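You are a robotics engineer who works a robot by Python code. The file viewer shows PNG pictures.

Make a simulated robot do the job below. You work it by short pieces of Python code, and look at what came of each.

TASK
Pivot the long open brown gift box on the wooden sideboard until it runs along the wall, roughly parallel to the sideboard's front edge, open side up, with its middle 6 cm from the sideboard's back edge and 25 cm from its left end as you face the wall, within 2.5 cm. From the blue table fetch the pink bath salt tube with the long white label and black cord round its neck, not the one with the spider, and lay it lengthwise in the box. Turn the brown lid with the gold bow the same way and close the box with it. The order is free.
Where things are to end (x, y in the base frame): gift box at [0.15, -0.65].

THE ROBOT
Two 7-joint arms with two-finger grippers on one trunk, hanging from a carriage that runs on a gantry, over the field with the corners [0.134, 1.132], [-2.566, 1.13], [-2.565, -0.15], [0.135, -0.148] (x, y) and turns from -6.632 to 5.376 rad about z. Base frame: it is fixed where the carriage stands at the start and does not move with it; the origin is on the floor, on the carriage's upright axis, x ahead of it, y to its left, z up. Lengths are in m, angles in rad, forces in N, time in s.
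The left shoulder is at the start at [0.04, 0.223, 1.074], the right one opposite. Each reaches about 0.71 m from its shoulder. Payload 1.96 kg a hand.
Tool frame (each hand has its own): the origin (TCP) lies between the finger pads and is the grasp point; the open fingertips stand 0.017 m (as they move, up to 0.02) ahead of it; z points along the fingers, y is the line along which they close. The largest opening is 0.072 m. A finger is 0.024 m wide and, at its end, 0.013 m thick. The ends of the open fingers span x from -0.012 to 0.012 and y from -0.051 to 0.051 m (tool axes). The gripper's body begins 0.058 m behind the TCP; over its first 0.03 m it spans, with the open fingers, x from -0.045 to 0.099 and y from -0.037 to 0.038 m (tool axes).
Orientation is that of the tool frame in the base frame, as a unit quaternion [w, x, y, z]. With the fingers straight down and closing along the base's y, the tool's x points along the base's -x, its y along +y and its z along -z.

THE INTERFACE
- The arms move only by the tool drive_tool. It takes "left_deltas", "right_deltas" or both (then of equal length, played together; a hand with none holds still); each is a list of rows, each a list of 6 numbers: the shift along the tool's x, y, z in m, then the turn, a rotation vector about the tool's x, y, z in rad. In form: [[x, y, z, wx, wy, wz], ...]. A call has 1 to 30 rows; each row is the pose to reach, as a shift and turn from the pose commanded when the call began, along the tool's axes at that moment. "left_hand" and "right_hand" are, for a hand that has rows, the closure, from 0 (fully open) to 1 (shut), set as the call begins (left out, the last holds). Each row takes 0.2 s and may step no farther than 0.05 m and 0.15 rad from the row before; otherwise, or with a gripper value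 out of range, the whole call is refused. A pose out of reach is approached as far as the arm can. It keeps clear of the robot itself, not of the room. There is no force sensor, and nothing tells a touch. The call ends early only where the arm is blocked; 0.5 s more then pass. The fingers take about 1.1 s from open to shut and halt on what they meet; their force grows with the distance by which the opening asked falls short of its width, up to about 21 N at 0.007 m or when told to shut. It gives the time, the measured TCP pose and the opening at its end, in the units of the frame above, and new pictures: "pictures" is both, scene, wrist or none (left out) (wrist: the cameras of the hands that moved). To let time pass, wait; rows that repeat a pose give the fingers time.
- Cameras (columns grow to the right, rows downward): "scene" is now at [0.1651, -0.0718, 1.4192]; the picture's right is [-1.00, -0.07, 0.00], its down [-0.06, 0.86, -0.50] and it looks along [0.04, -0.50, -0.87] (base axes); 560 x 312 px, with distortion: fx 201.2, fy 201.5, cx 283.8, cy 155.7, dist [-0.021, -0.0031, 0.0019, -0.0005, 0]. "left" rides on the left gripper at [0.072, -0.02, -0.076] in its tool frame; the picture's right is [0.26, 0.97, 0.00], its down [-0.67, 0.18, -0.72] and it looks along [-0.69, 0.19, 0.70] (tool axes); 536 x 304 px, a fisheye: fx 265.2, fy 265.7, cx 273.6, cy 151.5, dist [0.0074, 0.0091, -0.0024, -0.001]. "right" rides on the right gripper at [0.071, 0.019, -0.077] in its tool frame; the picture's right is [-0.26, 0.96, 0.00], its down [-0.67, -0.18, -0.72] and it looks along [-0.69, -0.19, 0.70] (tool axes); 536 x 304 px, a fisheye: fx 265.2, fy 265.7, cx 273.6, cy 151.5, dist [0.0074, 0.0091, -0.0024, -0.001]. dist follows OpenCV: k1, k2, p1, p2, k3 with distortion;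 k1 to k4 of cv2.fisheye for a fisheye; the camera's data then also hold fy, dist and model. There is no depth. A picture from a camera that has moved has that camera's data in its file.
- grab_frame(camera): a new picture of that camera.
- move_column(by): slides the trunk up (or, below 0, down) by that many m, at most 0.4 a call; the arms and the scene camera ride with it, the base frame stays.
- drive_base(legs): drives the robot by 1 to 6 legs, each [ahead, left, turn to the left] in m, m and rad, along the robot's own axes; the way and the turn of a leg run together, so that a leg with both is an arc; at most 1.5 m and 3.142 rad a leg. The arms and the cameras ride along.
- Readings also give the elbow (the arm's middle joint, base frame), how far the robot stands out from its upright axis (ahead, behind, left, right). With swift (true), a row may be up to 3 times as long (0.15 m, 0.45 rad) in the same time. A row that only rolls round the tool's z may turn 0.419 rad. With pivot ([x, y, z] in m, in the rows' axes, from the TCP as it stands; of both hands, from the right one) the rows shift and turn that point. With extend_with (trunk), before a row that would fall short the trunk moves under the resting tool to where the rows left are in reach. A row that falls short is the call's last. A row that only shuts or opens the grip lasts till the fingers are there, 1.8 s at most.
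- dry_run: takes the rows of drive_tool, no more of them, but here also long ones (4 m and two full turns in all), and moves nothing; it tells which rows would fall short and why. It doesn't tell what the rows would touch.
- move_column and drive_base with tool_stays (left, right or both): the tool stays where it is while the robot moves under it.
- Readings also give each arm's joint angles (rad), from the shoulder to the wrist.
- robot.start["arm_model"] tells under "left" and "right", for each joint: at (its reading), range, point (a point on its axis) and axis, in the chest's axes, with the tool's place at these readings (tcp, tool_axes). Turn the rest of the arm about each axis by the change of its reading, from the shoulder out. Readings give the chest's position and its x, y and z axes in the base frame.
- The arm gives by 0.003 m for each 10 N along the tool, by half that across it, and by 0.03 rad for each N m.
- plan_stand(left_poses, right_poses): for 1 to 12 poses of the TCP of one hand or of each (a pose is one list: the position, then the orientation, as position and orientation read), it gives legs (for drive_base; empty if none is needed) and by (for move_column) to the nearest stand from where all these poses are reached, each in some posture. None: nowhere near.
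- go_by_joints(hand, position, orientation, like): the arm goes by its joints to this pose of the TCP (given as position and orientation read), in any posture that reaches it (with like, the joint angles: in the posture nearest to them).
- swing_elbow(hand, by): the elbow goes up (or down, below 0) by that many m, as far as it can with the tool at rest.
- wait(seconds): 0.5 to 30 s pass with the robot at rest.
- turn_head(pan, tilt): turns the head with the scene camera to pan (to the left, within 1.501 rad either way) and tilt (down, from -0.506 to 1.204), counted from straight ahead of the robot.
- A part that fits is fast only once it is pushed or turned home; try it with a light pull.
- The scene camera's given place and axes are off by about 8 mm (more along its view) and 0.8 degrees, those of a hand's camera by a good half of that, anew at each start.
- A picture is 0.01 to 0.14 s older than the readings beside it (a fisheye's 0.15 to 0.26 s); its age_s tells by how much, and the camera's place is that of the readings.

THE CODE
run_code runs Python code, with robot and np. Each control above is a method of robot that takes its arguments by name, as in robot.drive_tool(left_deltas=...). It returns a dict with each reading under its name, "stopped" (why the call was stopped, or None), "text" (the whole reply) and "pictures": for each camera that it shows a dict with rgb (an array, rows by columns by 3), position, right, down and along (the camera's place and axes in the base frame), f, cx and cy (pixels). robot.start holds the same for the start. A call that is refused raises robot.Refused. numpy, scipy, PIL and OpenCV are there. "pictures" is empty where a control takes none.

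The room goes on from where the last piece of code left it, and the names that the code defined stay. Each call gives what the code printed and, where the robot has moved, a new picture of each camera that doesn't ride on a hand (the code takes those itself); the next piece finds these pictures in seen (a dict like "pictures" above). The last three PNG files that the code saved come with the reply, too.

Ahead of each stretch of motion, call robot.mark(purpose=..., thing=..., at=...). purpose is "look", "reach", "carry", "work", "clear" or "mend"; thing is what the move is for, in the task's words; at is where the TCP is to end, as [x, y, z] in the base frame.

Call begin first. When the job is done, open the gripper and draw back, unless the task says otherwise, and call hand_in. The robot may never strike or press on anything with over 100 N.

Request:
begin()

```text
The code runs in /workdir/runs/start0.
time: 0.0
left_position: [0.3116, -0.0144, 1.1549]
left_orientation: [-0.001, 0.0, 1.0, -0.001]
left_width: 0.072
left_joint angles: [2.923, -0.187, 0.871, 1.339, 0.759, -1.501, 0.127]
left_elbow: [0.1065, 0.1528, 1.3166]
right_position: [0.3275, -0.3869, 1.1754]
right_orientation: [-0.001, 0.001, 1.0, -0.001]
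right_width: 0.0719
right_joint angles: [2.96, 0.159, -0.689, 1.326, -1.093, -1.576, 0.389]
right_elbow: [0.1063, -0.2791, 1.3183]
trunk travel left (down, up): [-0.477, 0.363]
robot x, y, heading: [0.0003, 0.0032, -0.005]
stands out: [0.372, 0.094, 0.282, 0.457]
chest position: [0.0001, 0.0001, 1.0742]
chest axes: [[1.0, 0.0, 0.0], [0.0, 1.0, 0.0], [0.0, 0.0, 1.0]]
head pan, tilt: [-1.499, 1.045]
at 0 s; pictures: scene
```

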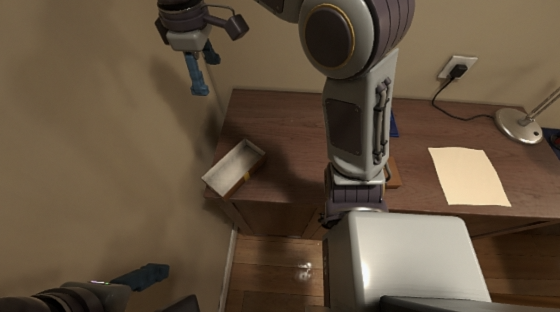

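```python
import json
s=robot.start
for k,v in s.items():
    if k not in ('pictures',): print(k, ':', v)
for k,v in s['pictures'].items():
    print(k,{a:b for a,b in v.items() if a!='rgb'})
print([m for m in dir(robot) if not m.startswith('_')])
```

```text
stopped : None
text : time: 0.0
left_position: [0.3116, -0.0144, 1.1549]
left_orientation: [-0.001, 0.0, 1.0, -0.001]
left_width: 0.072
left_joint angles: [2.923, -0.187, 0.871, 1.339, 0.759, -1.501, 0.127]
left_elbow: [0.1065, 0.1528, 1.3166]
right_position: [0.3275, -0.3869, 1.1754]
right_orientation: [-0.001, 0.001, 1.0, -0.001]
right_width: 0.0719
right_joint angles: [2.96, 0.159, -0.689, 1.326, -1.093, -1.576, 0.389]
right_elbow: [0.1063, -0.2791, 1.3183]
trunk travel left (down, up): [-0.477, 0.363]
robot x, y, heading: [0.0003, 0.0032, -0.005]
stands out: [0.372, 0.094, 0.282, 0.457]
chest position: [0.0001, 0.0001, 1.0742]
chest axes: [[1.0, 0.0, 0.0], [0.0, 1.0, 0.0], [0.0, 0.0, 1.0]]
head pan, tilt: [-1.499, 1.045]
time : 0.0
left_position : [0.3116, -0.0144, 1.1549]
left_orientation : [-0.001, 0.0, 1.0, -0.001]
left_width : 0.072
left_joint angles : [2.923, -0.187, 0.871, 1.339, 0.759, -1.501, 0.127]
left_elbow : [0.1065, 0.1528, 1.3166]
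right_position : [0.3275, -0.3869, 1.1754]
right_orientation : [-0.001, 0.001, 1.0, -0.001]
right_width : 0.0719
right_joint angles : [2.96, 0.159, -0.689, 1.326, -1.093, -1.576, 0.389]
right_elbow : [0.1063, -0.2791, 1.3183]
trunk travel left (down, up) : [-0.477, 0.363]
robot x, y, heading : [0.0003, 0.0032, -0.005]
stands out : [0.372, 0.094, 0.282, 0.457]
chest position : [0.0001, 0.0001, 1.0742]
chest axes : [[1.0, 0.0, 0.0], [0.0, 1.0, 0.0], [0.0, 0.0, 1.0]]
head pan, tilt : [-1.499, 1.045]
arm_model : {'left': {'at': [2.9236, -0.18762, 0.87144, 1.33902, 0.75835, -1.50063, 0.12793], 'range': [[-1.15192, 2.96706], [-0.40143, 2.56563], [-2.56563, 2.56563], [0.03491, 2.51327], [-1.46608, 1.46608], [-2.00713, 2.00713], [-3.00197, 3.00197]], 'point': [[0.04, 0.1579, 0.0], [0.04, 0.2227, 0.0], [0.0566, 0.2081, 0.075], [0.112, 0.1532, 0.2422], [0.2425, -0.005, 0.2596], [0.3112, -0.0139, 0.2547], [0.3112, -0.0139, 0.1997]], 'axis': [[0.0, -1.0, 0.0], [-0.9763, 0.0, 0.2163], [-0.2125, 0.1865, -0.9592], [0.7731, 0.6325, -0.0483], [0.0696, -0.0089, 0.9975], [-0.1276, -0.9918, 0.0001], [0.0, 0.0001, 1.0]], 'slides': [False, False, False, False, False, False, False], 'tcp': [0.3112, -0.0139, 0.0817], 'tool_axes': [[-1.0, 0.0001, 0.0], [0.0001, 1.0, -0.0001], [0.0, -0.0001, -1.0]]}, 'right': {'at': [2.96008, 0.15865, -0.68871, 1.32645, -1.0931, -1.57673, 0.38956], 'range': [[-1.15192, 2.96706], [-0.40143, 2.56563], [-2.56563, 2.56563], [0.03491, 2.51327], [-1.46608, 1.46608], [-2.00713, 2.00713], [-3.00197, 3.00197]], 'point': [[0.04, -0.1579, 0.0], [0.04, -0.2227, 0.0], [0.0539, -0.235, 0.0759], [0.107, -0.2813, 0.2465], [0.2624, -0.4133, 0.275], [0.3266, -0.387, 0.2755], [0.3266, -0.387, 0.2205]], 'axis': [[0.0, -1.0, 0.0], [0.9836, 0.0, -0.1806], [0.1783, -0.158, 0.9712], [0.6471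, 0.7624, 0.0053], [0.0063, 0.0016, -1.0], [0.3796, -0.9251, 0.0009], [0.0007, -0.0007, -1.0]], 'slides': [False, False, False, False, False, False, False], 'tcp': [0.3267, -0.3871, 0.1025], 'tool_axes': [[-1.0, 0.0001, -0.0007], [0.0001, 1.0, -0.0007], [0.0007, -0.0007, -1.0]]}}
scene {'position': array([ 0.1651, -0.0718,  1.4192]), 'right': array([-0.9975, -0.0707,  0.    ]), 'down': array([-0.0612,  0.8633, -0.501 ]), 'along': array([ 0.0354, -0.4997, -0.8655]), 'f': 201.2, 'cx': 283.8, 'cy': 155.7, 'fy': 201.5, 'dist': array([-0.021 , -0.0031,  0.0019, -0.0005,  0.    ]), 'model': 'radial', 'age_s': 0.127}
right {'position': array([ 0.256 , -0.3664,  1.2549]), 'right': array([2.626e-01, 9.649e-01, 2.000e-04]), 'down': array([ 0.6735, -0.1834,  0.7161]), 'along': array([ 0.691 , -0.1879, -0.698 ]), 'f': 265.2, 'cx': 273.6, 'cy': 151.5, 'fy': 265.7, 'dist': array([ 0.0074,  0.0091, -0.0024, -0.001 ]), 'model': 'fisheye', 'age_s': 0.197}
left {'position': array([ 0.2386, -0.0338,  1.2306]), 'right': array([-0.2612,  0.9653,  0.    ]), 'down': array([0.6746, 0.1824, 0.7154]), 'along': array([ 0.6905,  0.1869, -0.6987]), 'f': 265.2, 'cx': 273.6, 'cy': 151.5, 'fy': 265.7, 'dist': array([ 0.0074,  0.0091, -0.0024, -0.001 ]), 'model': 'fisheye', 'age_s': 0.165}
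['Refused', 'start']
at 0 s; pictures: none, as the robot has not moved
```

```python
import cv2, numpy as np
from PIL import Image, ImageDraw
from scipy.spatial.transform import Rotation as Rot
np.set_printoptions(precision=4, suppress=True, linewidth=150)
def save(p,name,sc=3,crop=None):
    im=p['rgb'] if isinstance(p,dict) else p
    im=np.asarray(im).astype(np.uint8)
    if crop is not None:
        x0,y0,x1,y1=crop; im=im[y0:y1,x0:x1]
    im=cv2.resize(im,None,fx=sc,fy=sc,interpolation=cv2.INTER_CUBIC)
    Image.fromarray(im).save(name)
def KD(p):
    K=np.array([[p['f'],0,p['cx']],[0,p.get('fy',p['f']),p['cy']],[0,0,1.]])
    return K,np.array(p['dist'],float)
def Rc(p): return np.array([p['right'],p['down'],p['along']],float).T
def ray(p,uv):
    K,D=KD(p); uv=np.array(uv,float).reshape(-1,1,2)
    if p['model']=='fisheye': n=cv2.fisheye.undistortPoints(uv,K,D)
    else: n=cv2.undistortPoints(uv,K,D)
    n=n.reshape(-1,2); d=np.c_[n,np.ones(len(n))]@Rc(p).T
    return d/np.linalg.norm(d,axis=1,keepdims=True)
def onz(p,uv,z):
    d=ray(p,uv); o=np.array(p['position']); t=(z-o[2])/d[:,2]
    return o+d*t[:,None]
def proj(p,X):
    K,D=KD(p); X=np.array(X,float).reshape(-1,3); c=(X-p['position'])@Rc(p)
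    if p['model']=='fisheye': uv,_=cv2.fisheye.projectPoints(c.reshape(-1,1,3),np.zeros(3),np.zeros(3),K,D)
    else: uv,_=cv2.projectPoints(c,np.zeros(3),np.zeros(3),K,D)
    return uv.reshape(-1,2)
def tri(obs):
    A=np.zeros((3,3));b=np.zeros(3)
    for p,uv in obs:
        d=ray(p,uv)[0];M=np.eye(3)-np.outer(d,d);A+=M;b+=M@p['position']
    X=np.linalg.solve(A,b)
    return X,[np.linalg.norm(proj(p,X)[0]-uv) for p,uv in obs]
def grab(c):
    r=robot.grab_frame(camera=c); return r['pictures'][c]
P={}
for c in ('scene','left','right'):
    P[c+'0']=grab(c); save(P[c+'0'],c+'0.png',3)
```

```text
at 0 s; pictures: scene0.png, left0.png, right0.png
```

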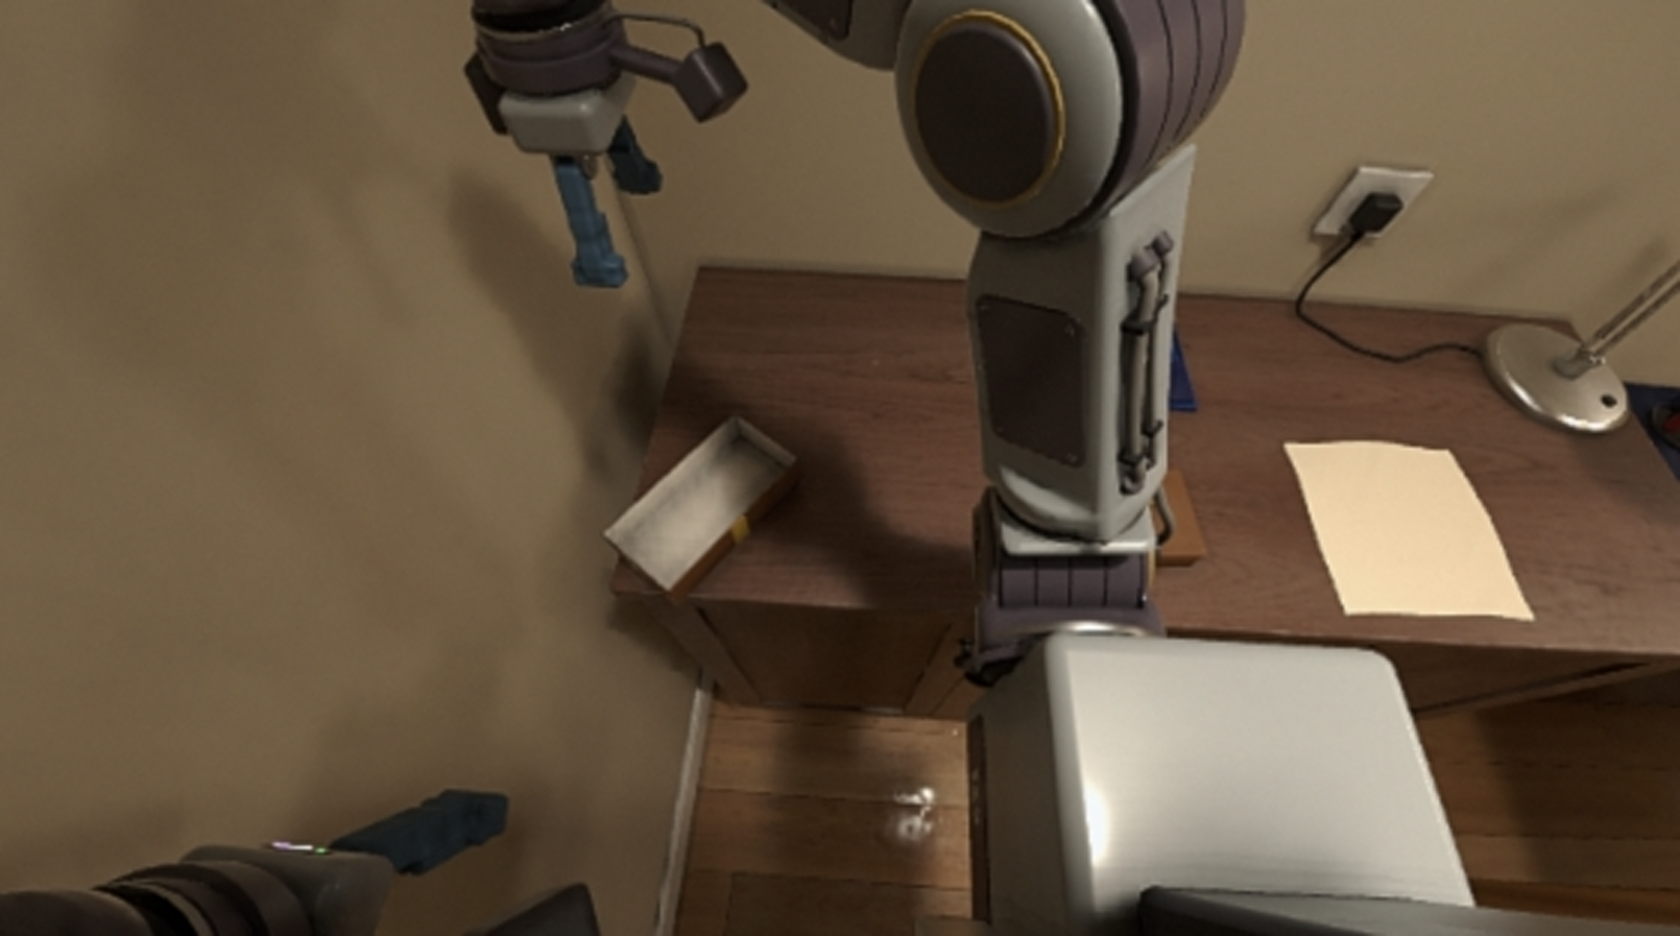

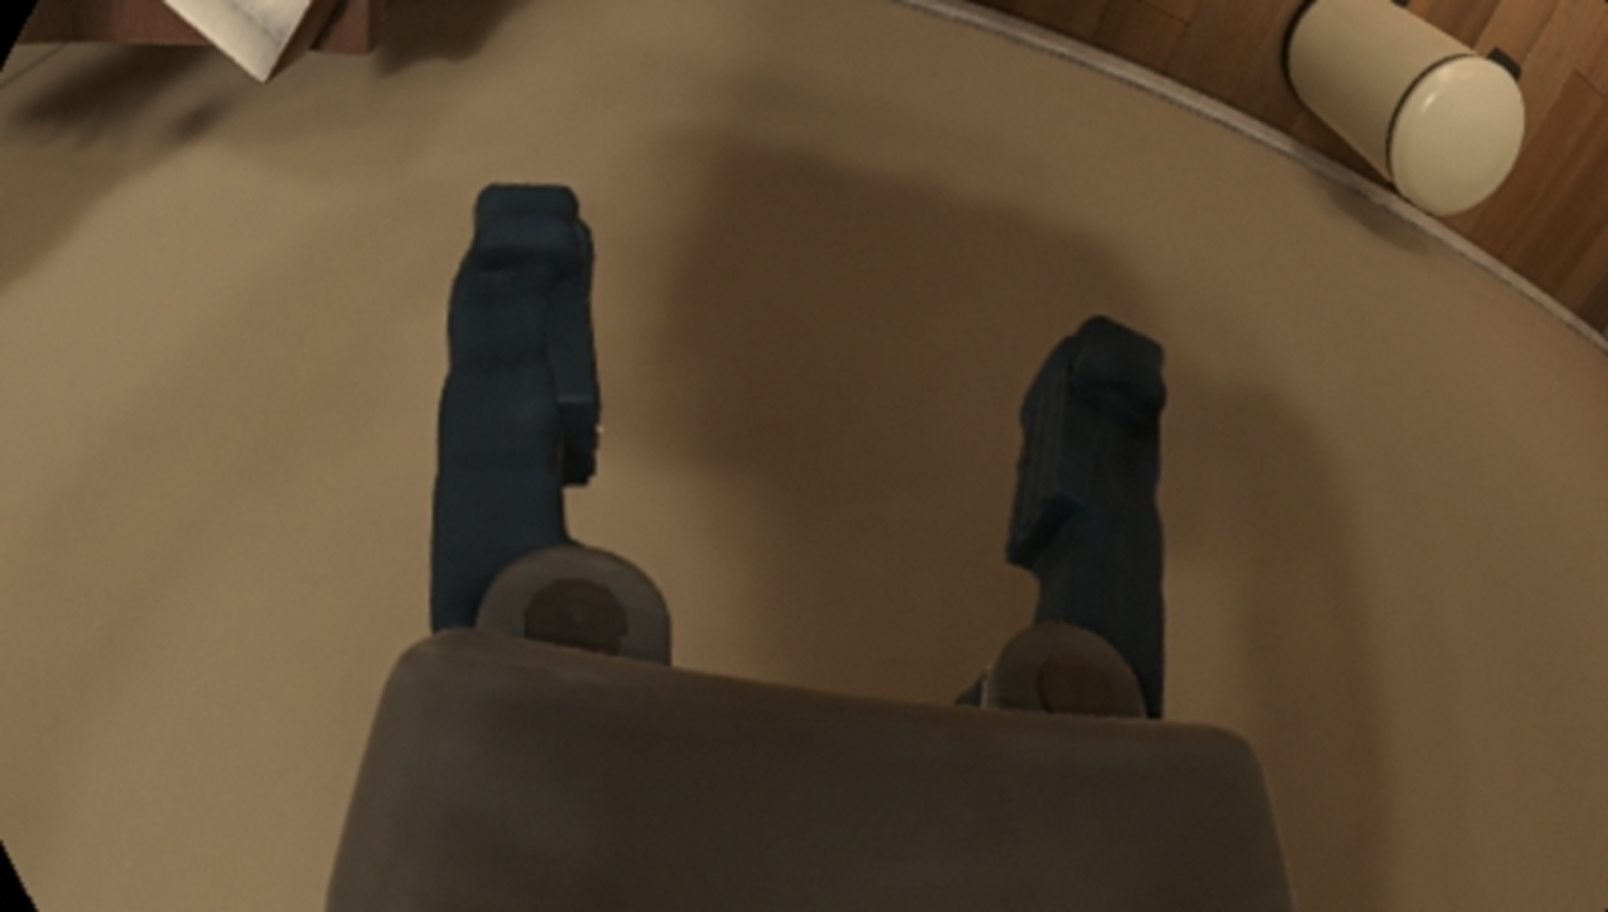

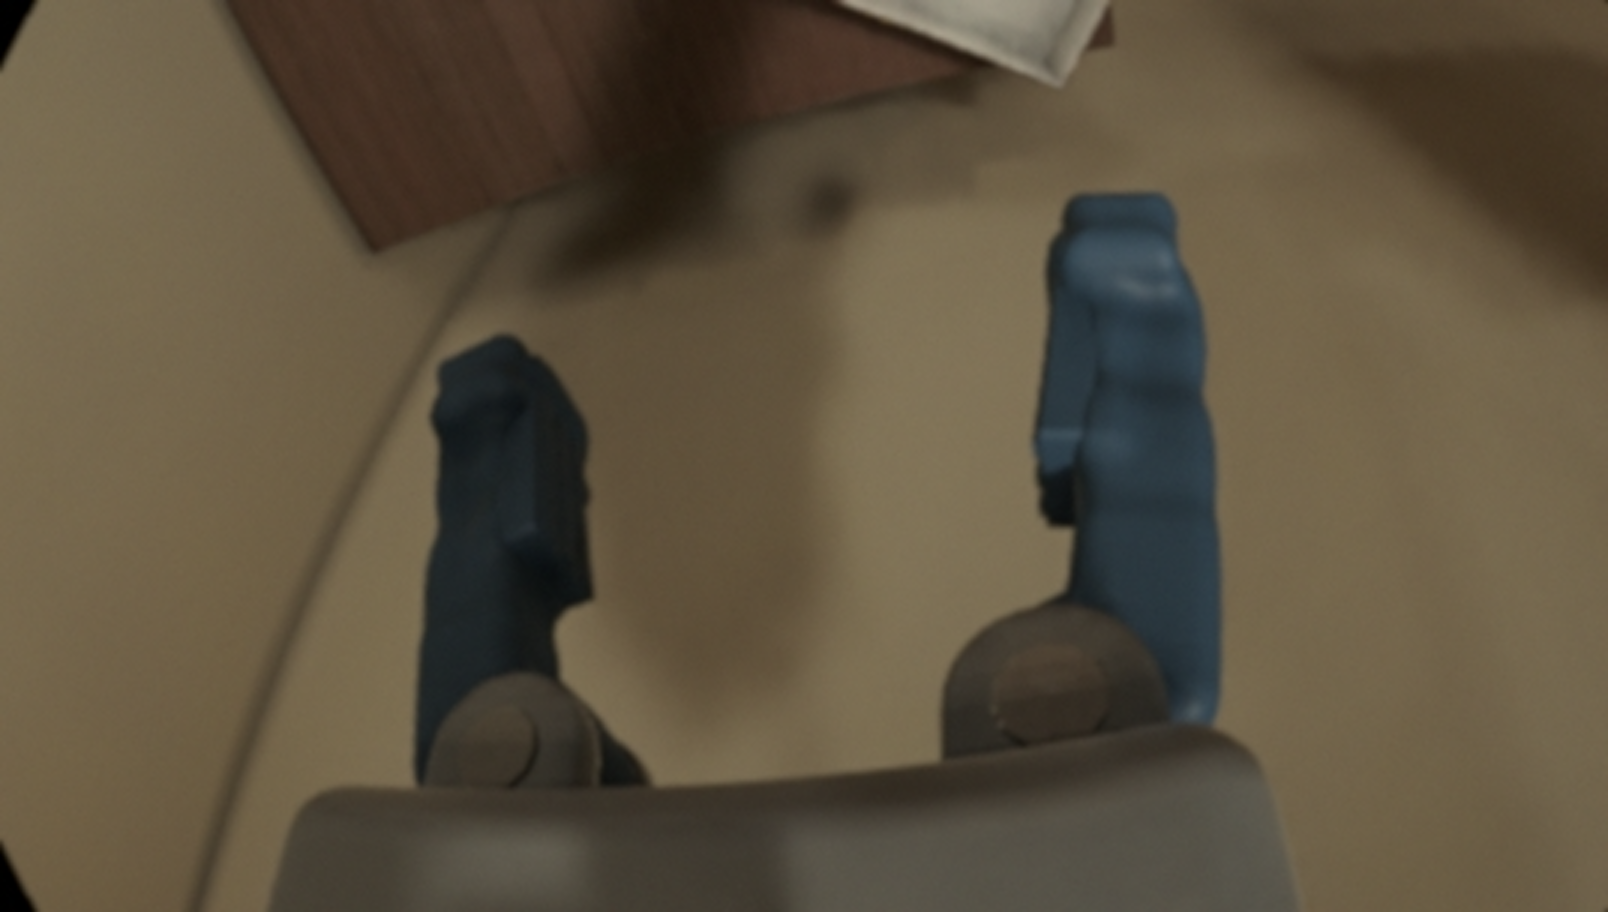

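```python
def U(x,y,sc=3,o=(0,0)): return np.array([(x+.5)/sc-.5+o[0],(y+.5)/sc-.5+o[1]])
S,L,R_=P['scene0'],P['left0'],P['right0']
print('back-left',tri([(S,U(699,266)),(R_,U(372,251))]))
print('front-left',tri([(S,U(612,590)),(R_,U(1113,43)),(L,U(372,51))]))
print('box corner',tri([(S,U(604,536)),(R_,U(1060,87)),(L,U(265,82))]))
save(S,'a.png',8,(190,125,280,215))
```

```text
back-left (array([ 0.4062, -0.6959,  0.8577]), [np.float64(2.363371389464629), np.float64(4.6978182663330195)])
front-left (array([ 0.4043, -0.2452,  0.8395]), [np.float64(4.450167447548528), np.float64(0.40728588861219234), np.float64(7.47548387482513)])
box corner (array([ 0.4085, -0.2867,  0.8819]), [np.float64(4.366700199829682), np.float64(0.7092755642790911), np.float64(7.014139069081298)])
at 0 s; pictures: a.png
```

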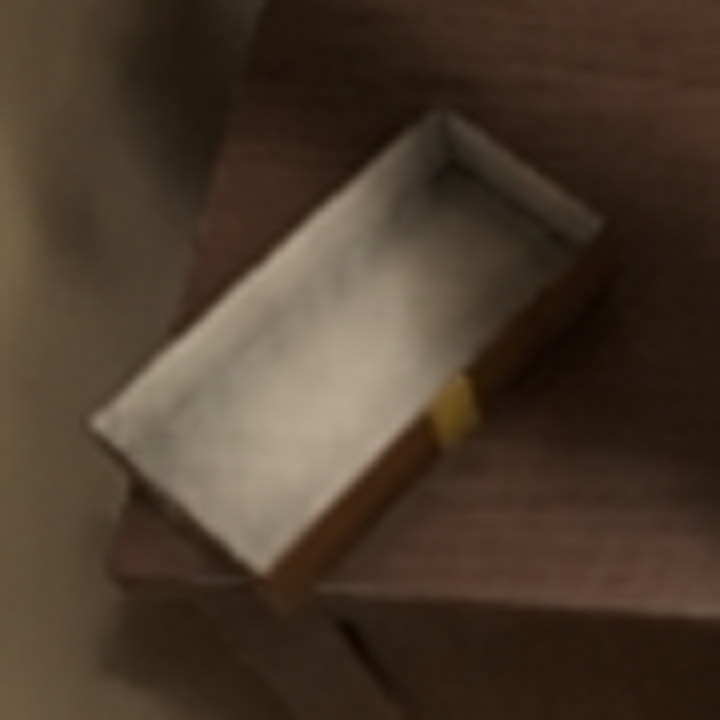

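```python
o=(190,125)
cs=[U(90,425,8,o),U(443,105,8,o),U(607,222,8,o),U(266,578,8,o)]
for z in (0.88,0.89,0.90):
    X=onz(S,cs,z); print(z,X, np.linalg.norm(X-np.roll(X,1,0),axis=1), X.mean(0))
for z in (0.84,0.85,0.86):
    print(z,onz(S,[U(699,266),U(612,590),U(1570,320),U(1670,655),U(1205,555),U(1180,472),U(1195,408),U(1555,375),U(1670,420)],z))
AM=robot.start['arm_model']
def fk(hand,q,full=False):
    m=AM[hand]; R=np.eye(3); t=np.zeros(3); pts=[]; axs=[]
    for i in range(7):
        a=np.array(m['axis'][i]);a=a/np.linalg.norm(a); p=np.array(m['point'][i])
        pts.append(R@p+t); axs.append(R@a)
        Ri=Rot.from_rotvec(a*(q[i]-m['at'][i])).as_matrix()
        t=R@(p-Ri@p)+t; R=R@Ri
    tcp=R@np.array(m['tcp'])+t; A=R@np.array(m['tool_axes']).T
    if full: return tcp,A,np.array(pts),np.array(axs)
    return tcp,A
for h in ('left','right'):
    print(fk(h,np.zeros(7),True))
```

```text
0.88 [[ 0.4237 -0.2923  0.88  ]
 [ 0.3187 -0.442   0.88  ]
 [ 0.2453 -0.3913  0.88  ]
 [ 0.3466 -0.2401  0.88  ]] [0.0931 0.1829 0.0892 0.182 ] [ 0.3336 -0.3414  0.88  ]
0.89 [[ 0.4189 -0.2882  0.89  ]
 [ 0.3158 -0.4351  0.89  ]
 [ 0.2438 -0.3853  0.89  ]
 [ 0.3432 -0.2369  0.89  ]] [0.0914 0.1795 0.0875 0.1786] [ 0.3304 -0.3364  0.89  ]
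0.9 [[ 0.4141 -0.2841  0.9   ]
 [ 0.313  -0.4282  0.9   ]
 [ 0.2423 -0.3794  0.9   ]
 [ 0.3399 -0.2338  0.9   ]] [0.0897 0.1761 0.0859 0.1752] [ 0.3273 -0.3314  0.9   ]
0.84 [[ 0.4232 -0.7133  0.84  ]
 [ 0.4176 -0.2498  0.84  ]
 [-0.7724 -0.7111  0.84  ]
 [-0.6374 -0.2528  0.84  ]
 [-0.1815 -0.3293  0.84  ]
 [-0.1753 -0.4274  0.84  ]
 [-0.2113 -0.5176  0.84  ]
 [-0.6962 -0.6089  0.84  ]
 [-0.8198 -0.5502  0.84  ]]
0.85 [[ 0.4188 -0.7022  0.85  ]
 [ 0.4133 -0.2468  0.85  ]
 [-0.7562 -0.7001  0.85  ]
 [-0.6235 -0.2497  0.85  ]
 [-0.1755 -0.3248  0.85  ]
 [-0.1694 -0.4213  0.85  ]
 [-0.2048 -0.5099  0.85  ]
 [-0.6813 -0.5996  0.85  ]
 [-0.8028 -0.542   0.85  ]]
0.86 [[ 0.4143 -0.6911  0.86  ]
 [ 0.4089 -0.2437  0.86  ]
 [-0.74   -0.689   0.86  ]
 [-0.6097 -0.2465  0.86  ]
 [-0.1695 -0.3204  0.86  ]
 [-0.1635 -0.4151  0.86  ]
 [-0.1983 -0.5022  0.86  ]
 [-0.6664 -0.5903  0.86  ]
 [-0.7858 -0.5337  0.86  ]]
(array([ 0.04  ,  0.2227, -0.707 ]), array([[-1.    ,  0.0001, -0.0001],
       [ 0.0001,  1.    ,  0.    ],
       [ 0.0001,  0.    , -1.    ]]), array([[ 0.04  ,  0.1579,  0.    ],
       [ 0.04  ,  0.2227,  0.    ],
       [ 0.04  ,  0.2227, -0.0782],
       [ 0.0122,  0.2227, -0.2606],
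       [ 0.04  ,  0.2227, -0.4645],
       [ 0.04  ,  0.2227, -0.534 ],
       [ 0.04  ,  0.2227, -0.589 ]]), array([[ 0.    , -1.    ,  0.    ],
       [ 1.    ,  0.    , -0.    ],
       [ 0.    , -0.    ,  1.    ],
       [ 0.0001,  1.    ,  0.    ],
       [ 1.    , -0.0001, -0.0001],
       [-0.    , -1.    , -0.    ],
       [ 0.0001, -0.    ,  1.    ]]))
(array([ 0.0399, -0.2227, -0.707 ]), array([[-1.    , -0.    , -0.0003],
       [-0.    ,  1.    , -0.    ],
       [ 0.0003, -0.    , -1.    ]]), array([[ 0.04  , -0.1579,  0.    ],
       [ 0.04  , -0.2227,  0.    ],
       [ 0.04  , -0.2227, -0.0781],
       [ 0.0122, -0.2227, -0.2606],
       [ 0.0399, -0.2226, -0.4646],
       [ 0.04  , -0.2227, -0.534 ],
       [ 0.0399, -0.2226, -0.589 ]]), array([[ 0.    , -1.    ,  0.    ],
       [-1.    ,  0.    ,  0.0001],
       [-0.0001, -0.    , -1.    ],
       [ 0.0001,  1.    , -0.0001],
       [-1.    ,  0.0001,  0.0001],
       [-0.0001, -1.    ,  0.    ],
       [-0.0003, -0.    , -1.    ]]))
at 0 s; pictures: none, as the robot has not moved
```

```python
print(onz(S,[U(700,680),U(660,930),U(712,690),U(680,930)],0.04))
def Rdown(yaw):
    # tool x points along yaw (base), z down
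    x=np.array([np.cos(yaw),np.sin(yaw),0]); z=np.array([0,0,-1.]); return np.array([x,np.cross(z,x),z]).T
def quat(R):
    q=Rot.from_matrix(R).as_quat(); return [float(q[3]),float(q[0]),float(q[1]),float(q[2])]
def q2R(q): return Rot.from_quat([q[1],q[2],q[3],q[0]]).as_matrix()
def pose(p,R): return [float(a) for a in p]+quat(R)
r=robot.plan_stand(left_poses=[pose([0.2935,-0.311,0.875],Rdown(np.radians(55.6))),pose([0.15,-0.606,0.875],Rdown(0)),pose([0.15,-0.65,0.90],Rdown(0))])
print(r['text'])
r=robot.plan_stand(right_poses=[pose([0.15,-0.65,0.90],Rdown(np.pi)),pose([-0.1,-0.37,0.88],Rdown(np.pi/2))])
print(r['text'])
for z in (1.13,1.16): print(onz(S,[U(1050,640),U(1390,655),U(1470,900),U(1080,900),U(968,720)],z))
```

```text
[[ 0.5178 -0.3085  0.04  ]
 [ 0.5063  0.1377  0.04  ]
 [ 0.4875 -0.2897  0.04  ]
 [ 0.4693  0.1348  0.04  ]]
legs: [[-0.1504, -0.1451, 0.0], [0.0, 0.0, -1.571]]
by: 0.0
legs: [[0.075, 0.0, 0.0]]
by: 0.0
[[ 0.0762 -0.1512  1.13  ]
 [-0.0873 -0.1546  1.13  ]
 [-0.0866 -0.0563  1.13  ]
 [ 0.0732 -0.0489  1.13  ]
 [ 0.1161 -0.1129  1.13  ]]
[[ 0.0855 -0.143   1.16  ]
 [-0.0611 -0.146   1.16  ]
 [-0.0605 -0.0579  1.16  ]
 [ 0.0827 -0.0513  1.16  ]
 [ 0.1212 -0.1086  1.16  ]]
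at 0 s; pictures: scene
```

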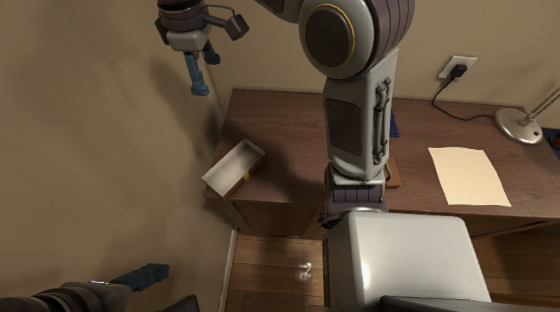

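```python
from scipy.spatial.transform import Slerp
from scipy.interpolate import PchipInterpolator
ST=dict(robot.start)
def upd(r):
    for k,v in r.items():
        if k not in('pictures','text'): ST[k]=v
    return r
def cur(h): return np.array(ST[h+'_position'],float), q2R(ST[h+'_orientation'])
def show(r=None):
    print('t',ST['time'],'stopped',ST.get('stopped'),'base',ST['robot x, y, heading'],'chest',ST['chest position'])
    for h in('left','right'):
        p,R=cur(h); print(h,p,'yaw %.1f'%np.degrees(np.arctan2(R[1,0],R[0,0])),'z',R[:,2],'w',ST[h+'_width'],'q',ST[h+'_joint angles'],'elb',ST[h+'_elbow'])
def rel(p0,R0,p,R): return [float(a) for a in np.r_[R0.T@(np.array(p)-p0),Rot.from_matrix(R0.T@R).as_rotvec()]]
def path(p0,R0,wps,v=0.035,w=0.11,n=None,ease=True):
    Ps=[p0]+[np.array(a[0],float) for a in wps]; Rs=[R0]+[a[1] for a in wps]
    d=[max(np.linalg.norm(Ps[i+1]-Ps[i])/v,np.linalg.norm(Rot.from_matrix(Rs[i].T@Rs[i+1]).as_rotvec())/w,1e-3) for i in range(len(wps))]
    s=np.r_[0,np.cumsum(d)]
    f=PchipInterpolator(s,np.array(Ps)); sl=Slerp(s,Rot.from_matrix(np.array(Rs)))
    N=n or max(2,int(np.ceil(s[-1]))+(1 if ease else 0))
    while True:
        t=np.arange(1,N+1)/N
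        if ease:
            a=min(0.5,2.0/N); vm=1/(1-a)
            t=np.where(t<a,vm*t*t/(2*a),np.where(t>1-a,1-vm*(1-t)**2/(2*a),vm*(t-a/2)))
        ss=np.clip(t*s[-1],0,s[-1]); out=[(f(x),sl(x).as_matrix()) for x in ss]
        pp=[(p0,R0)]+out
        ok=all(np.linalg.norm(pp[i+1][0]-pp[i][0])<0.048 and np.linalg.norm(Rot.from_matrix(pp[i][1].T@pp[i+1][1]).as_rotvec())<0.145 for i in range(N))
        if ok: return out
        N+=1
def rows(h,wps,frm=None,**k):
    p0,R0=frm or cur(h); return [rel(p0,R0,p,R) for p,R in path(p0,R0,wps,**k)]
def dry(h,wps,**k):
    p0,R0=cur(h)
    r=robot.dry_run(**{h+'_deltas':[rel(p0,R0,p,R) for p,R in wps]},**k); print(r['text'])
def go(h,wps,grip=None,pics='none',frm=None,extra={},**k):
    rw=rows(h,wps,frm,**k); assert len(rw)<=30,len(rw)
    a={h+'_deltas':rw,'pictures':pics}; a.update(extra)
    if grip is not None: a[h+'_hand']=grip
    r=upd(robot.drive_tool(**a)); 
    if r['stopped']: print('STOPPED',r['stopped'])
    if 'short' in r['text']: print(r['text'])
    return r
def grip(h,g,n=1):
    return upd(robot.drive_tool(**{h+'_deltas':[[0]*6]*n,h+'_hand':g}))
D=np.radians
dry('right',[([0.2935,-0.311,0.98],Rdown(D(235.6))),([0.2935,-0.311,0.872],Rdown(D(235.6))),([0.29,-0.32,0.89],Rdown(D(235.6))),([0.15,-0.606,0.89],Rdown(D(180))),([0.15,-0.606,0.872],Rdown(D(180))),([0.15,-0.6,1.0],Rdown(D(180)))])
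```

```text
right hand would fall short: row 1 (row 1: the arm would meet the robot's body; short by 0.099 m and 0.454 rad; another posture of the arm reaches the last pose; with extend_with the robot looks for a place from which the rows are in reach)
at 0 s; pictures: scene
```

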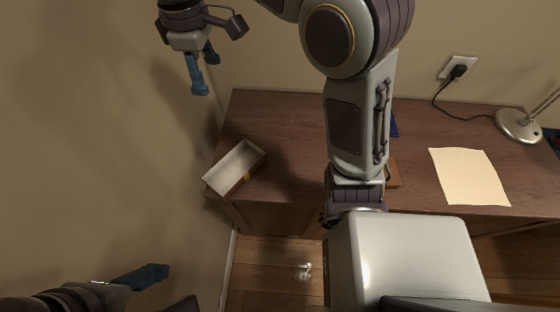

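```python
from scipy.optimize import least_squares
RNG=np.array(AM['right']['range'])
def toChest(p,R,base):
    bx,by,th,cz=base; Rz=Rot.from_euler('z',th).as_matrix()
    return Rz.T@(np.array(p)-[bx,by,cz]),Rz.T@R
def ik(h,p,R,q0,reg=1e-3):
    def f(q):
        t,A=fk(h,q); return np.r_[(t-p),0.3*Rot.from_matrix(A@R.T).as_rotvec(),reg*(q-q0)]
    s=least_squares(f,np.clip(q0,RNG[:,0]+1e-3,RNG[:,1]-1e-3),bounds=(RNG[:,0],RNG[:,1]),max_nfev=60)
    return s.x,np.linalg.norm(s.fun[:6])
def family(h,p,R,base,N=40,seed=0):
    pc,Rc_=toChest(p,R,base); rs=np.random.RandomState(seed); out=[]
    for i in range(N):
        q,e=ik(h,pc,Rc_,rs.uniform(RNG[:,0],RNG[:,1]))
        if e<1e-3:
            el=fk(h,q,True)[2][3]; out.append((q,el))
    out.sort(key=lambda a:a[0][0])
    return out
B0=(0,0,0,1.074)
for p,y in (([0.2935,-0.311,0.872],235.6),([0.15,-0.606,0.872],180)):
    print(p)
    for q,el in family('right',p,Rdown(D(y)),B0): print(q.round(2),el.round(3))
```

```text
[0.2935, -0.311, 0.872]
[-0.77  2.01 -2.36  2.24  1.35 -0.21 -1.54] [ 0.143 -0.451  0.077]
[ 2.17  1.19  1.03  2.23  1.47 -0.18 -1.55] [ 0.145 -0.456  0.055]
[ 2.17  1.19  1.03  2.23  1.47 -0.18 -1.55] [ 0.145 -0.456  0.055]
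[ 2.3  -0.4  -0.89  2.27 -0.89 -0.3  -1.14] [ 0.237 -0.141  0.152]
[ 2.3  -0.4  -0.88  2.27 -0.88 -0.3  -1.14] [ 0.236 -0.142  0.153]
[ 2.33 -0.38 -0.85  2.27 -0.85 -0.3  -1.15] [ 0.234 -0.145  0.158]
[ 2.33  1.15  0.83  2.24  1.37 -0.21 -1.54] [ 0.143 -0.452  0.072]
[ 2.52  1.05  0.56  2.25  1.2  -0.24 -1.52] [ 0.142 -0.441  0.103]
[ 2.56 -0.1  -0.51  2.29 -0.37 -0.35 -1.23] [ 0.202 -0.209  0.205]
[ 2.57  1.01  0.48  2.26  1.14 -0.25 -1.51] [ 0.142 -0.436  0.113]
[ 2.61 -0.01 -0.43  2.29 -0.24 -0.35 -1.26] [ 0.193 -0.231  0.212]
[ 2.64  0.93  0.36  2.26  1.03 -0.27 -1.49] [ 0.142 -0.425  0.131]
[ 2.68  0.85  0.25  2.27  0.92 -0.29 -1.48] [ 0.143 -0.413  0.148]
[ 2.71  0.77  0.18  2.28  0.82 -0.31 -1.46] [ 0.145 -0.4    0.162]
[ 2.73  0.36 -0.15  2.29  0.28 -0.35 -1.36] [ 0.163 -0.319  0.21 ]
[0.15, -0.606, 0.872]
[-0.93  2.48  1.68  1.56 -1.03 -0.5  -0.76] [ 0.193 -0.405  0.11 ]
[-0.81  2.48  1.73  1.59 -0.87 -0.56 -0.84] [ 0.18  -0.405  0.126]
[-0.64  2.47  1.8   1.63 -0.62 -0.63 -0.97] [ 0.157 -0.407  0.145]
[-0.33  2.41  1.93  1.67 -0.1  -0.69 -1.24] [ 0.106 -0.416  0.164]
[-0.23  2.38  1.97  1.67  0.07 -0.69 -1.33] [ 0.089 -0.421  0.164]
[-0.17  2.36  1.99  1.67  0.17 -0.68 -1.38] [ 0.079 -0.424  0.163]
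[-0.16  2.36  2.    1.67  0.19 -0.68 -1.39] [ 0.078 -0.424  0.163]
[ 0.15  2.23  2.09  1.62  0.69 -0.61 -1.65] [ 0.032 -0.444  0.141]
[ 0.29  2.17  2.11  1.59  0.88 -0.56 -1.75] [ 0.018 -0.452  0.126]
[ 0.47  2.09  2.12  1.54  1.09 -0.47 -1.85] [ 0.003 -0.461  0.104]
[ 0.67  2.02  2.1   1.49  1.28 -0.37 -1.94] [-0.006 -0.468  0.08 ]
[ 1.85  0.68 -1.62  1.43 -1.47 -0.23 -0.56] [ 0.217 -0.409  0.053]
[ 2.05  0.67 -1.53  1.5  -1.24 -0.4  -0.66] [ 0.207 -0.406  0.086]
[ 2.2   0.66 -1.46  1.55 -1.05 -0.49 -0.75] [ 0.194 -0.405  0.109]
[ 2.28  0.66 -1.43  1.58 -0.94 -0.53 -0.8 ] [ 0.186 -0.405  0.12 ]
[ 2.51  0.68 -1.33  1.63 -0.59 -0.63 -0.98] [ 0.155 -0.407  0.147]
[ 2.56  0.68 -1.31  1.64 -0.52 -0.64 -1.02] [ 0.148 -0.408  0.151]
[ 2.7   0.7  -1.25  1.66 -0.29 -0.67 -1.14] [ 0.125 -0.412  0.161]
[ 2.97  0.78 -1.15  1.67  0.16 -0.68 -1.37] [ 0.08  -0.424  0.163]
at 0 s; pictures: none, as the robot has not moved
```

```python
def dryp(h,wps,**k):
    rw=rows(h,wps,**k); r=robot.dry_run(**{h+'_deltas':rw}); print(len(rw),r['text'])
Rg=Rdown(D(235.6)); Rn=Rdown(D(180))
dryp('right',[([0.2935,-0.311,0.98],Rg)])
dryp('right',[([0.3275,-0.387,0.98],Rn)])
dryp('right',[([0.3275,-0.387,0.98],Rn),([0.2935,-0.311,0.872],Rg)])
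dryp('right',[([0.33,-0.387,1.0],Rg),([0.2935,-0.311,0.95],Rg),([0.2935,-0.311,0.872],Rg)])
dryp('right',[([0.37,-0.36,0.98],Rg),([0.3675,-0.362,0.872],Rg)])
```

```text
10 right hand would fall short: row 6 (row 6: the arm would meet the robot's body; short by 0.017 m and 0.07 rad; another posture of the arm reaches the last pose; with extend_with the robot looks for a place from which the rows are in reach)
7 every row is in reach
16 every row is in reach
16 right hand would fall short: row 12 (row 12: the arm would meet the robot's body; short by 0.027 m and 0.0 rad; another posture of the arm reaches the last pose; with extend_with the robot looks for a place from which the rows are in reach)
13 every row is in reach
at 0 s; pictures: scene
```

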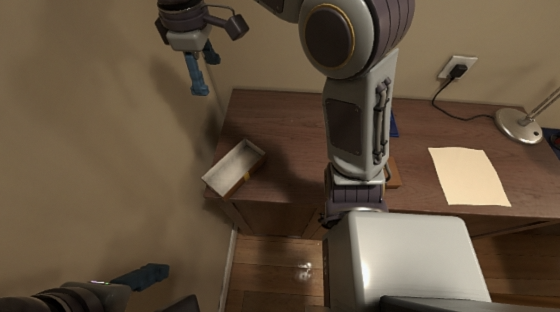

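```python
G=np.array([0.2935,-0.311,0.872])
tail=[(G,Rg),(G+[0,0,0.015],Rg),([0.15,-0.606,0.887],Rn),([0.15,-0.606,0.872],Rn),([0.15,-0.59,1.0],Rn)]
for w in ([([0.3275,-0.387,0.98],Rn),(G+[0,0,0.07],Rg)],
          [([0.32,-0.37,1.0],Rdown(D(200))),(G+[0,0,0.07],Rg)],
          [([0.31,-0.37,1.02],Rdown(D(190))),(G+[0,0,0.07],Rg)],
          [([0.29,-0.38,1.04],Rdown(D(185))),(G+[0,0,0.07],Rg)],
          [([0.32,-0.37,1.0],Rdown(D(200))),(G+[0,0,0.055],Rg)],
          [([0.30,-0.38,1.0],Rdown(D(215))),(G+[0,0,0.055],Rg)],
          ):
    dry('right',w+tail)
```

```text
right hand would fall short: row 2 (row 2: the arm would meet the robot's body; short by 0.039 m and 0.419 rad; another posture of the arm reaches the last pose; with extend_with the robot looks for a place from which the rows are in reach)
every row is in reach
right hand would fall short: row 2 (row 2: the arm would meet the robot's body; short by 0.07 m and 0.559 rad; another posture of the arm reaches the last pose; with extend_with the robot looks for a place from which the rows are in reach)
right hand would fall short: row 2, 3, 4 (row 2: the arm would meet the robot's body; short by 0.087 m and 0.646 rad; another posture of the arm reaches the last pose; with extend_with the robot looks for a place from which the rows are in reach)
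right hand would fall short: row 2 (row 2: the arm would meet the robot's body; short by 0.057 m and 0.367 rad; another posture of the arm reaches the last pose; with extend_with the robot looks for a place from which the rows are in reach)
right hand would fall short: row 2 (row 2: the arm would meet the robot's body; short by 0.058 m and 0.209 rad; another posture of the arm reaches the last pose; with extend_with the robot looks for a place from which the rows are in reach)
at 0 s; pictures: scene
```

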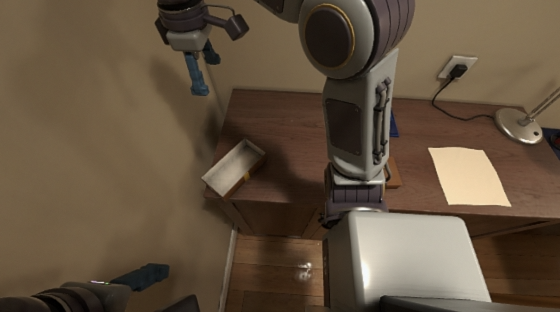

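```python
PG=np.array([0.2935,-0.311,0.985])
for q,el in family('right',PG,Rg,B0,N=60): print(q.round(2),el.round(3))
q0=np.array(ST['right_joint angles'])
```

```text
[-0.34  2.16 -2.44  2.17  1.47 -0.61 -1.6 ] [ 0.113 -0.43   0.142]
[-0.26  2.21 -2.57  2.18  1.37 -0.63 -1.59] [ 0.106 -0.422  0.157]
[ 2.73 -0.4  -0.85  2.22 -0.81 -0.74 -1.12] [ 0.156 -0.14   0.22 ]
[ 2.73 -0.4  -0.85  2.22 -0.81 -0.74 -1.12] [ 0.156 -0.14   0.22 ]
[ 2.73 -0.4  -0.85  2.22 -0.81 -0.74 -1.12] [ 0.156 -0.14   0.22 ]
[ 2.73 -0.4  -0.85  2.22 -0.81 -0.74 -1.12] [ 0.156 -0.14   0.22 ]
[ 2.73 -0.4  -0.85  2.22 -0.81 -0.74 -1.12] [ 0.156 -0.14   0.22 ]
[ 2.73 -0.4  -0.85  2.22 -0.81 -0.74 -1.12] [ 0.156 -0.14   0.22 ]
[ 2.73 -0.4  -0.85  2.22 -0.81 -0.74 -1.12] [ 0.156 -0.14   0.22 ]
[ 2.78 -0.36 -0.78  2.23 -0.72 -0.75 -1.14] [ 0.147 -0.149  0.228]
[ 2.8   0.99  0.7   2.17  1.47 -0.61 -1.61] [ 0.113 -0.43   0.143]
[ 2.8   0.99  0.7   2.17  1.47 -0.61 -1.61] [ 0.113 -0.43   0.143]
[ 2.8   0.99  0.7   2.17  1.47 -0.61 -1.61] [ 0.113 -0.43   0.143]
[ 2.8   0.99  0.7   2.17  1.47 -0.61 -1.61] [ 0.113 -0.43   0.143]
[ 2.8   0.99  0.7   2.17  1.47 -0.61 -1.61] [ 0.113 -0.43   0.143]
[ 2.8   0.99  0.7   2.17  1.47 -0.61 -1.61] [ 0.113 -0.43   0.143]
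[ 2.8   0.99  0.7   2.17  1.47 -0.61 -1.61] [ 0.113 -0.43   0.143]
[ 2.8   0.99  0.7   2.17  1.47 -0.61 -1.61] [ 0.113 -0.43   0.143]
[ 2.8   0.99  0.7   2.17  1.47 -0.61 -1.6 ] [ 0.113 -0.43   0.143]
[ 2.81 -0.34 -0.75  2.23 -0.67 -0.76 -1.15] [ 0.142 -0.154  0.232]
[ 2.91 -0.22 -0.59  2.24 -0.44 -0.78 -1.2 ] [ 0.121 -0.181  0.246]
[ 2.92 -0.21 -0.57  2.24 -0.41 -0.78 -1.21] [ 0.119 -0.184  0.247]
[ 2.94 -0.18 -0.54  2.24 -0.37 -0.78 -1.22] [ 0.115 -0.19   0.249]
[ 2.94 -0.18 -0.54  2.24 -0.36 -0.78 -1.22] [ 0.115 -0.19   0.249]
[ 2.97  0.84  0.43  2.19  1.23 -0.67 -1.57] [ 0.097 -0.409  0.175]
[ 2.97  0.84  0.43  2.19  1.23 -0.67 -1.57] [ 0.097 -0.409  0.175]
[ 2.97 -0.14 -0.5   2.24 -0.29 -0.79 -1.24] [ 0.109 -0.2    0.252]
[ 2.97  0.84  0.43  2.19  1.23 -0.67 -1.57] [ 0.097 -0.409  0.175]
at 0 s; pictures: none, as the robot has not moved
```

```python
PG=np.array([0.2935,-0.311,0.965])
pc,Rc_=toChest(PG,Rg,B0)
for g in ([2.9,0.8,0.3,2.2,1.1,-0.6,-1.55],[2.95,0.6,0.1,2.2,0.8,-0.6,-1.5]):
    q1,e=ik('right',pc,Rc_,np.array(g)); print(q1,e)
    for t in np.linspace(0,1,7):
        p,A,pts,_=fk('right',q0+(q1-q0)*t,True); print(p+[0,0,1.074],A[:,2],pts[3])
for w in ([([0.33,-0.37,1.0],Rdown(D(205))),(G+[0,0,0.07],Rg)],
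          [([0.34,-0.36,1.0],Rdown(D(215))),(G+[0,0,0.07],Rg)],
          [([0.34,-0.35,1.0],Rdown(D(235))),(G+[0,0,0.07],Rg)],
          [([0.33,-0.34,0.98],Rdown(D(235))),(G+[0,0,0.06],Rg)],
          [([0.32,-0.36,0.98],Rdown(D(225))),(G+[0,0,0.06],Rg)],
          ):
    dryp('right',w+[(G,Rg)])
```

```text
[ 2.9643  0.8054  0.3311  2.2307  1.1037 -0.616  -1.5276] 5.108219821640009e-07
[ 0.3268 -0.3872  1.1765] [ 0.0016 -0.0004 -1.    ] [ 0.107  -0.2814  0.2465]
[ 0.361  -0.3582  1.1293] [ 0.0575  0.2431 -0.9683] [ 0.1083 -0.3047  0.2394]
[ 0.3803 -0.3311  1.0844] [ 0.0945  0.3741 -0.9226] [ 0.1085 -0.3269  0.2305]
[ 0.3805 -0.3079  1.041 ] [ 0.0984  0.4037 -0.9096] [ 0.1077 -0.3479  0.2201]
[ 0.3616 -0.2927  1.003 ] [ 0.0677  0.3469 -0.9355] [ 0.1058 -0.3679  0.208 ]
[ 0.3293 -0.2921  0.9761] [ 0.0223  0.2102 -0.9774] [ 0.1028 -0.3867  0.1945]
[ 0.2935 -0.311   0.965 ] [-0.  0. -1.] [ 0.0988 -0.4044  0.1795]
[ 2.9671  0.8004  0.3249  2.2312  1.0963 -0.6173 -1.5264] 1.0409592922247067e-05
[ 0.3268 -0.3872  1.1765] [ 0.0016 -0.0004 -1.    ] [ 0.107  -0.2814  0.2465]
[ 0.3608 -0.3583  1.1295] [ 0.0576  0.2423 -0.9685] [ 0.1081 -0.3045  0.2395]
[ 0.38   -0.3314  1.0848] [ 0.0946  0.3729 -0.923 ] [ 0.1083 -0.3265  0.2307]
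[ 0.3803 -0.3082  1.0414] [ 0.0988  0.4025 -0.9101] [ 0.1074 -0.3474  0.2204]
[ 0.3615 -0.293   1.0033] [ 0.0683  0.3459 -0.9358] [ 0.1055 -0.3673  0.2086]
[ 0.3293 -0.2923  0.9763] [ 0.0229  0.2096 -0.9775] [ 0.1025 -0.386   0.1952]
[ 0.2935 -0.311   0.965 ] [-0. -0. -1.] [ 0.0985 -0.4035  0.1804]
13 right hand would fall short: row 8 (row 8: the arm would meet the robot's body; short by 0.01 m and 0.052 rad; another posture of the arm reaches the last pose; with extend_with the robot looks for a place from which the rows are in reach)
12 right hand would fall short: row 8 (row 8: the arm would meet the robot's body; short by 0.024 m and 0.087 rad; another posture of the arm reaches the last pose; with extend_with the robot looks for a place from which the rows are in reach)
15 right hand would fall short: row 11 (row 11: the arm would meet the robot's body; short by 0.025 m and 0.0 rad; another posture of the arm reaches the last pose; with extend_with the robot looks for a place from which the rows are in reach)
14 right hand would fall short: row 10 (row 10: the arm would meet the robot's body; short by 0.013 m and 0.035 rad; another posture of the arm reaches the last pose; with extend_with the robot looks for a place from which the rows are in reach)
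12 right hand would fall short: row 9 (row 9: the arm would meet the robot's body; short by 0.037 m and 0.087 rad; another posture of the arm reaches the last pose; with extend_with the robot looks for a place from which the rows are in reach)
at 0 s; pictures: scene
```

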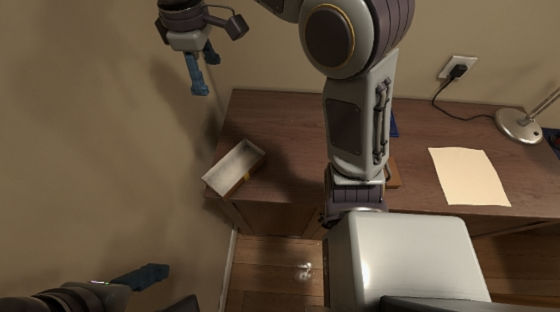

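```python
F=np.array([0.15,-0.606,0.872])
for off in ([0,0,-0.12],[0,0,-0.16],[0.08,0,0],[0.12,0,0],[0.08,0,-0.1]):
    off=np.array(off); print(off)
    for pre in ([],[([0.33,-0.385,0.99],Rdown(D(195)))]):
        w=pre+[(G+off+[0,0,0.12],Rg),(G+off,Rg)]
        dryp('right',w)
        dry('right',w+[(F+off+[0,0,.015],Rn),(F+off,Rn),(F+off+[0,0.02,0.13],Rn)])
```

```text
[ 0.    0.   -0.12]
14 right hand would fall short: row 5 (row 5: the arm would meet the robot's body; short by 0.036 m and 0.105 rad; another posture of the arm reaches the last pose; with extend_with the robot looks for a place from which the rows are in reach)
right hand would fall short: row 1, 2, 3 (row 1: the arm would meet the robot's body; short by 0.169 m and 0.524 rad; another posture of the arm reaches the last pose; with extend_with the robot looks for a place from which the rows are in reach)
17 right hand would fall short: row 11 (row 11: the arm would meet the robot's body; short by 0.012 m and 0.052 rad; another posture of the arm reaches the last pose; with extend_with the robot looks for a place from which the rows are in reach)
every row is in reach
[ 0.    0.   -0.16]
15 right hand would fall short: row 5 (row 5: the arm would meet the robot's body; short by 0.031 m and 0.087 rad; another posture of the arm reaches the last pose; with extend_with the robot looks for a place from which the rows are in reach)
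right hand would fall short: row 1 (row 1: the arm would meet the robot's body; short by 0.186 m and 0.524 rad; another posture of the arm reaches the last pose; with extend_with the robot looks for a place from which the rows are in reach)
17 every row is in reach
every row is in reach
[0.08 0.   0.  ]
14 every row is in reach
every row is in reach
18 every row is in reach
every row is in reach
[0.12 0.   0.  ]
14 every row is in reach
every row is in reach
18 every row is in reach
every row is in reach
[ 0.08  0.   -0.1 ]
14 every row is in reach
every row is in reach
17 every row is in reach
every row is in reach
at 0 s; pictures: scene
```

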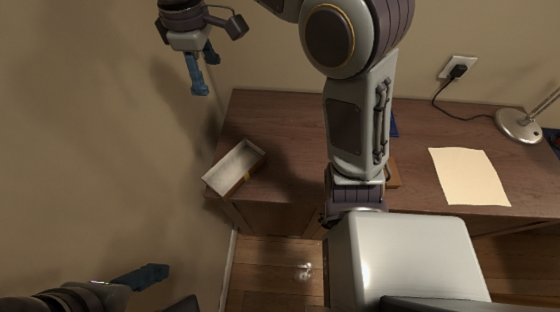

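```python
robot.mark(purpose='reach',thing='long open brown gift box',at=[0.2935,-0.311,0.872])
r=upd(robot.drive_base(legs=[[-0.10,0,0]])); show()
P['scene1']=grab('scene'); P['right1']=grab('right'); P['left1']=grab('left')
save(P['scene1'],'a.png',3); save(P['right1'],'b.png',3)
print({k:v for k,v in P['scene1'].items() if k!='rgb'})
```

```text
t 1.4 stopped None base [-0.0993, -0.0021, 0.005] chest [-0.0989, -0.0005, 1.0737]
left [ 0.2117 -0.0141  1.1554] yaw 180.0 z [-0.002 -0.002 -1.   ] w 0.072 q [2.923, -0.187, 0.871, 1.339, 0.757, -1.501, 0.127] elb [0.0121, 0.1522, 1.3173]
right [ 0.2266 -0.3867  1.1768] yaw 179.9 z [-0.002 -0.002 -1.   ] w 0.0719 q [2.96, 0.159, -0.689, 1.326, -1.093, -1.576, 0.389] elb [0.0074, -0.2821, 1.3231]
{'position': array([ 0.0657, -0.0718,  1.4192]), 'right': array([-0.9975, -0.0707,  0.0003]), 'down': array([-0.0613,  0.8633, -0.501 ]), 'along': array([ 0.0352, -0.4997, -0.8655]), 'f': 201.2, 'cx': 283.8, 'cy': 155.7, 'fy': 201.5, 'dist': array([-0.021 , -0.0031,  0.0019, -0.0005,  0.    ]), 'model': 'radial', 'age_s': 0.132}
at 1 s; pictures: scene, a.png, b.png
```

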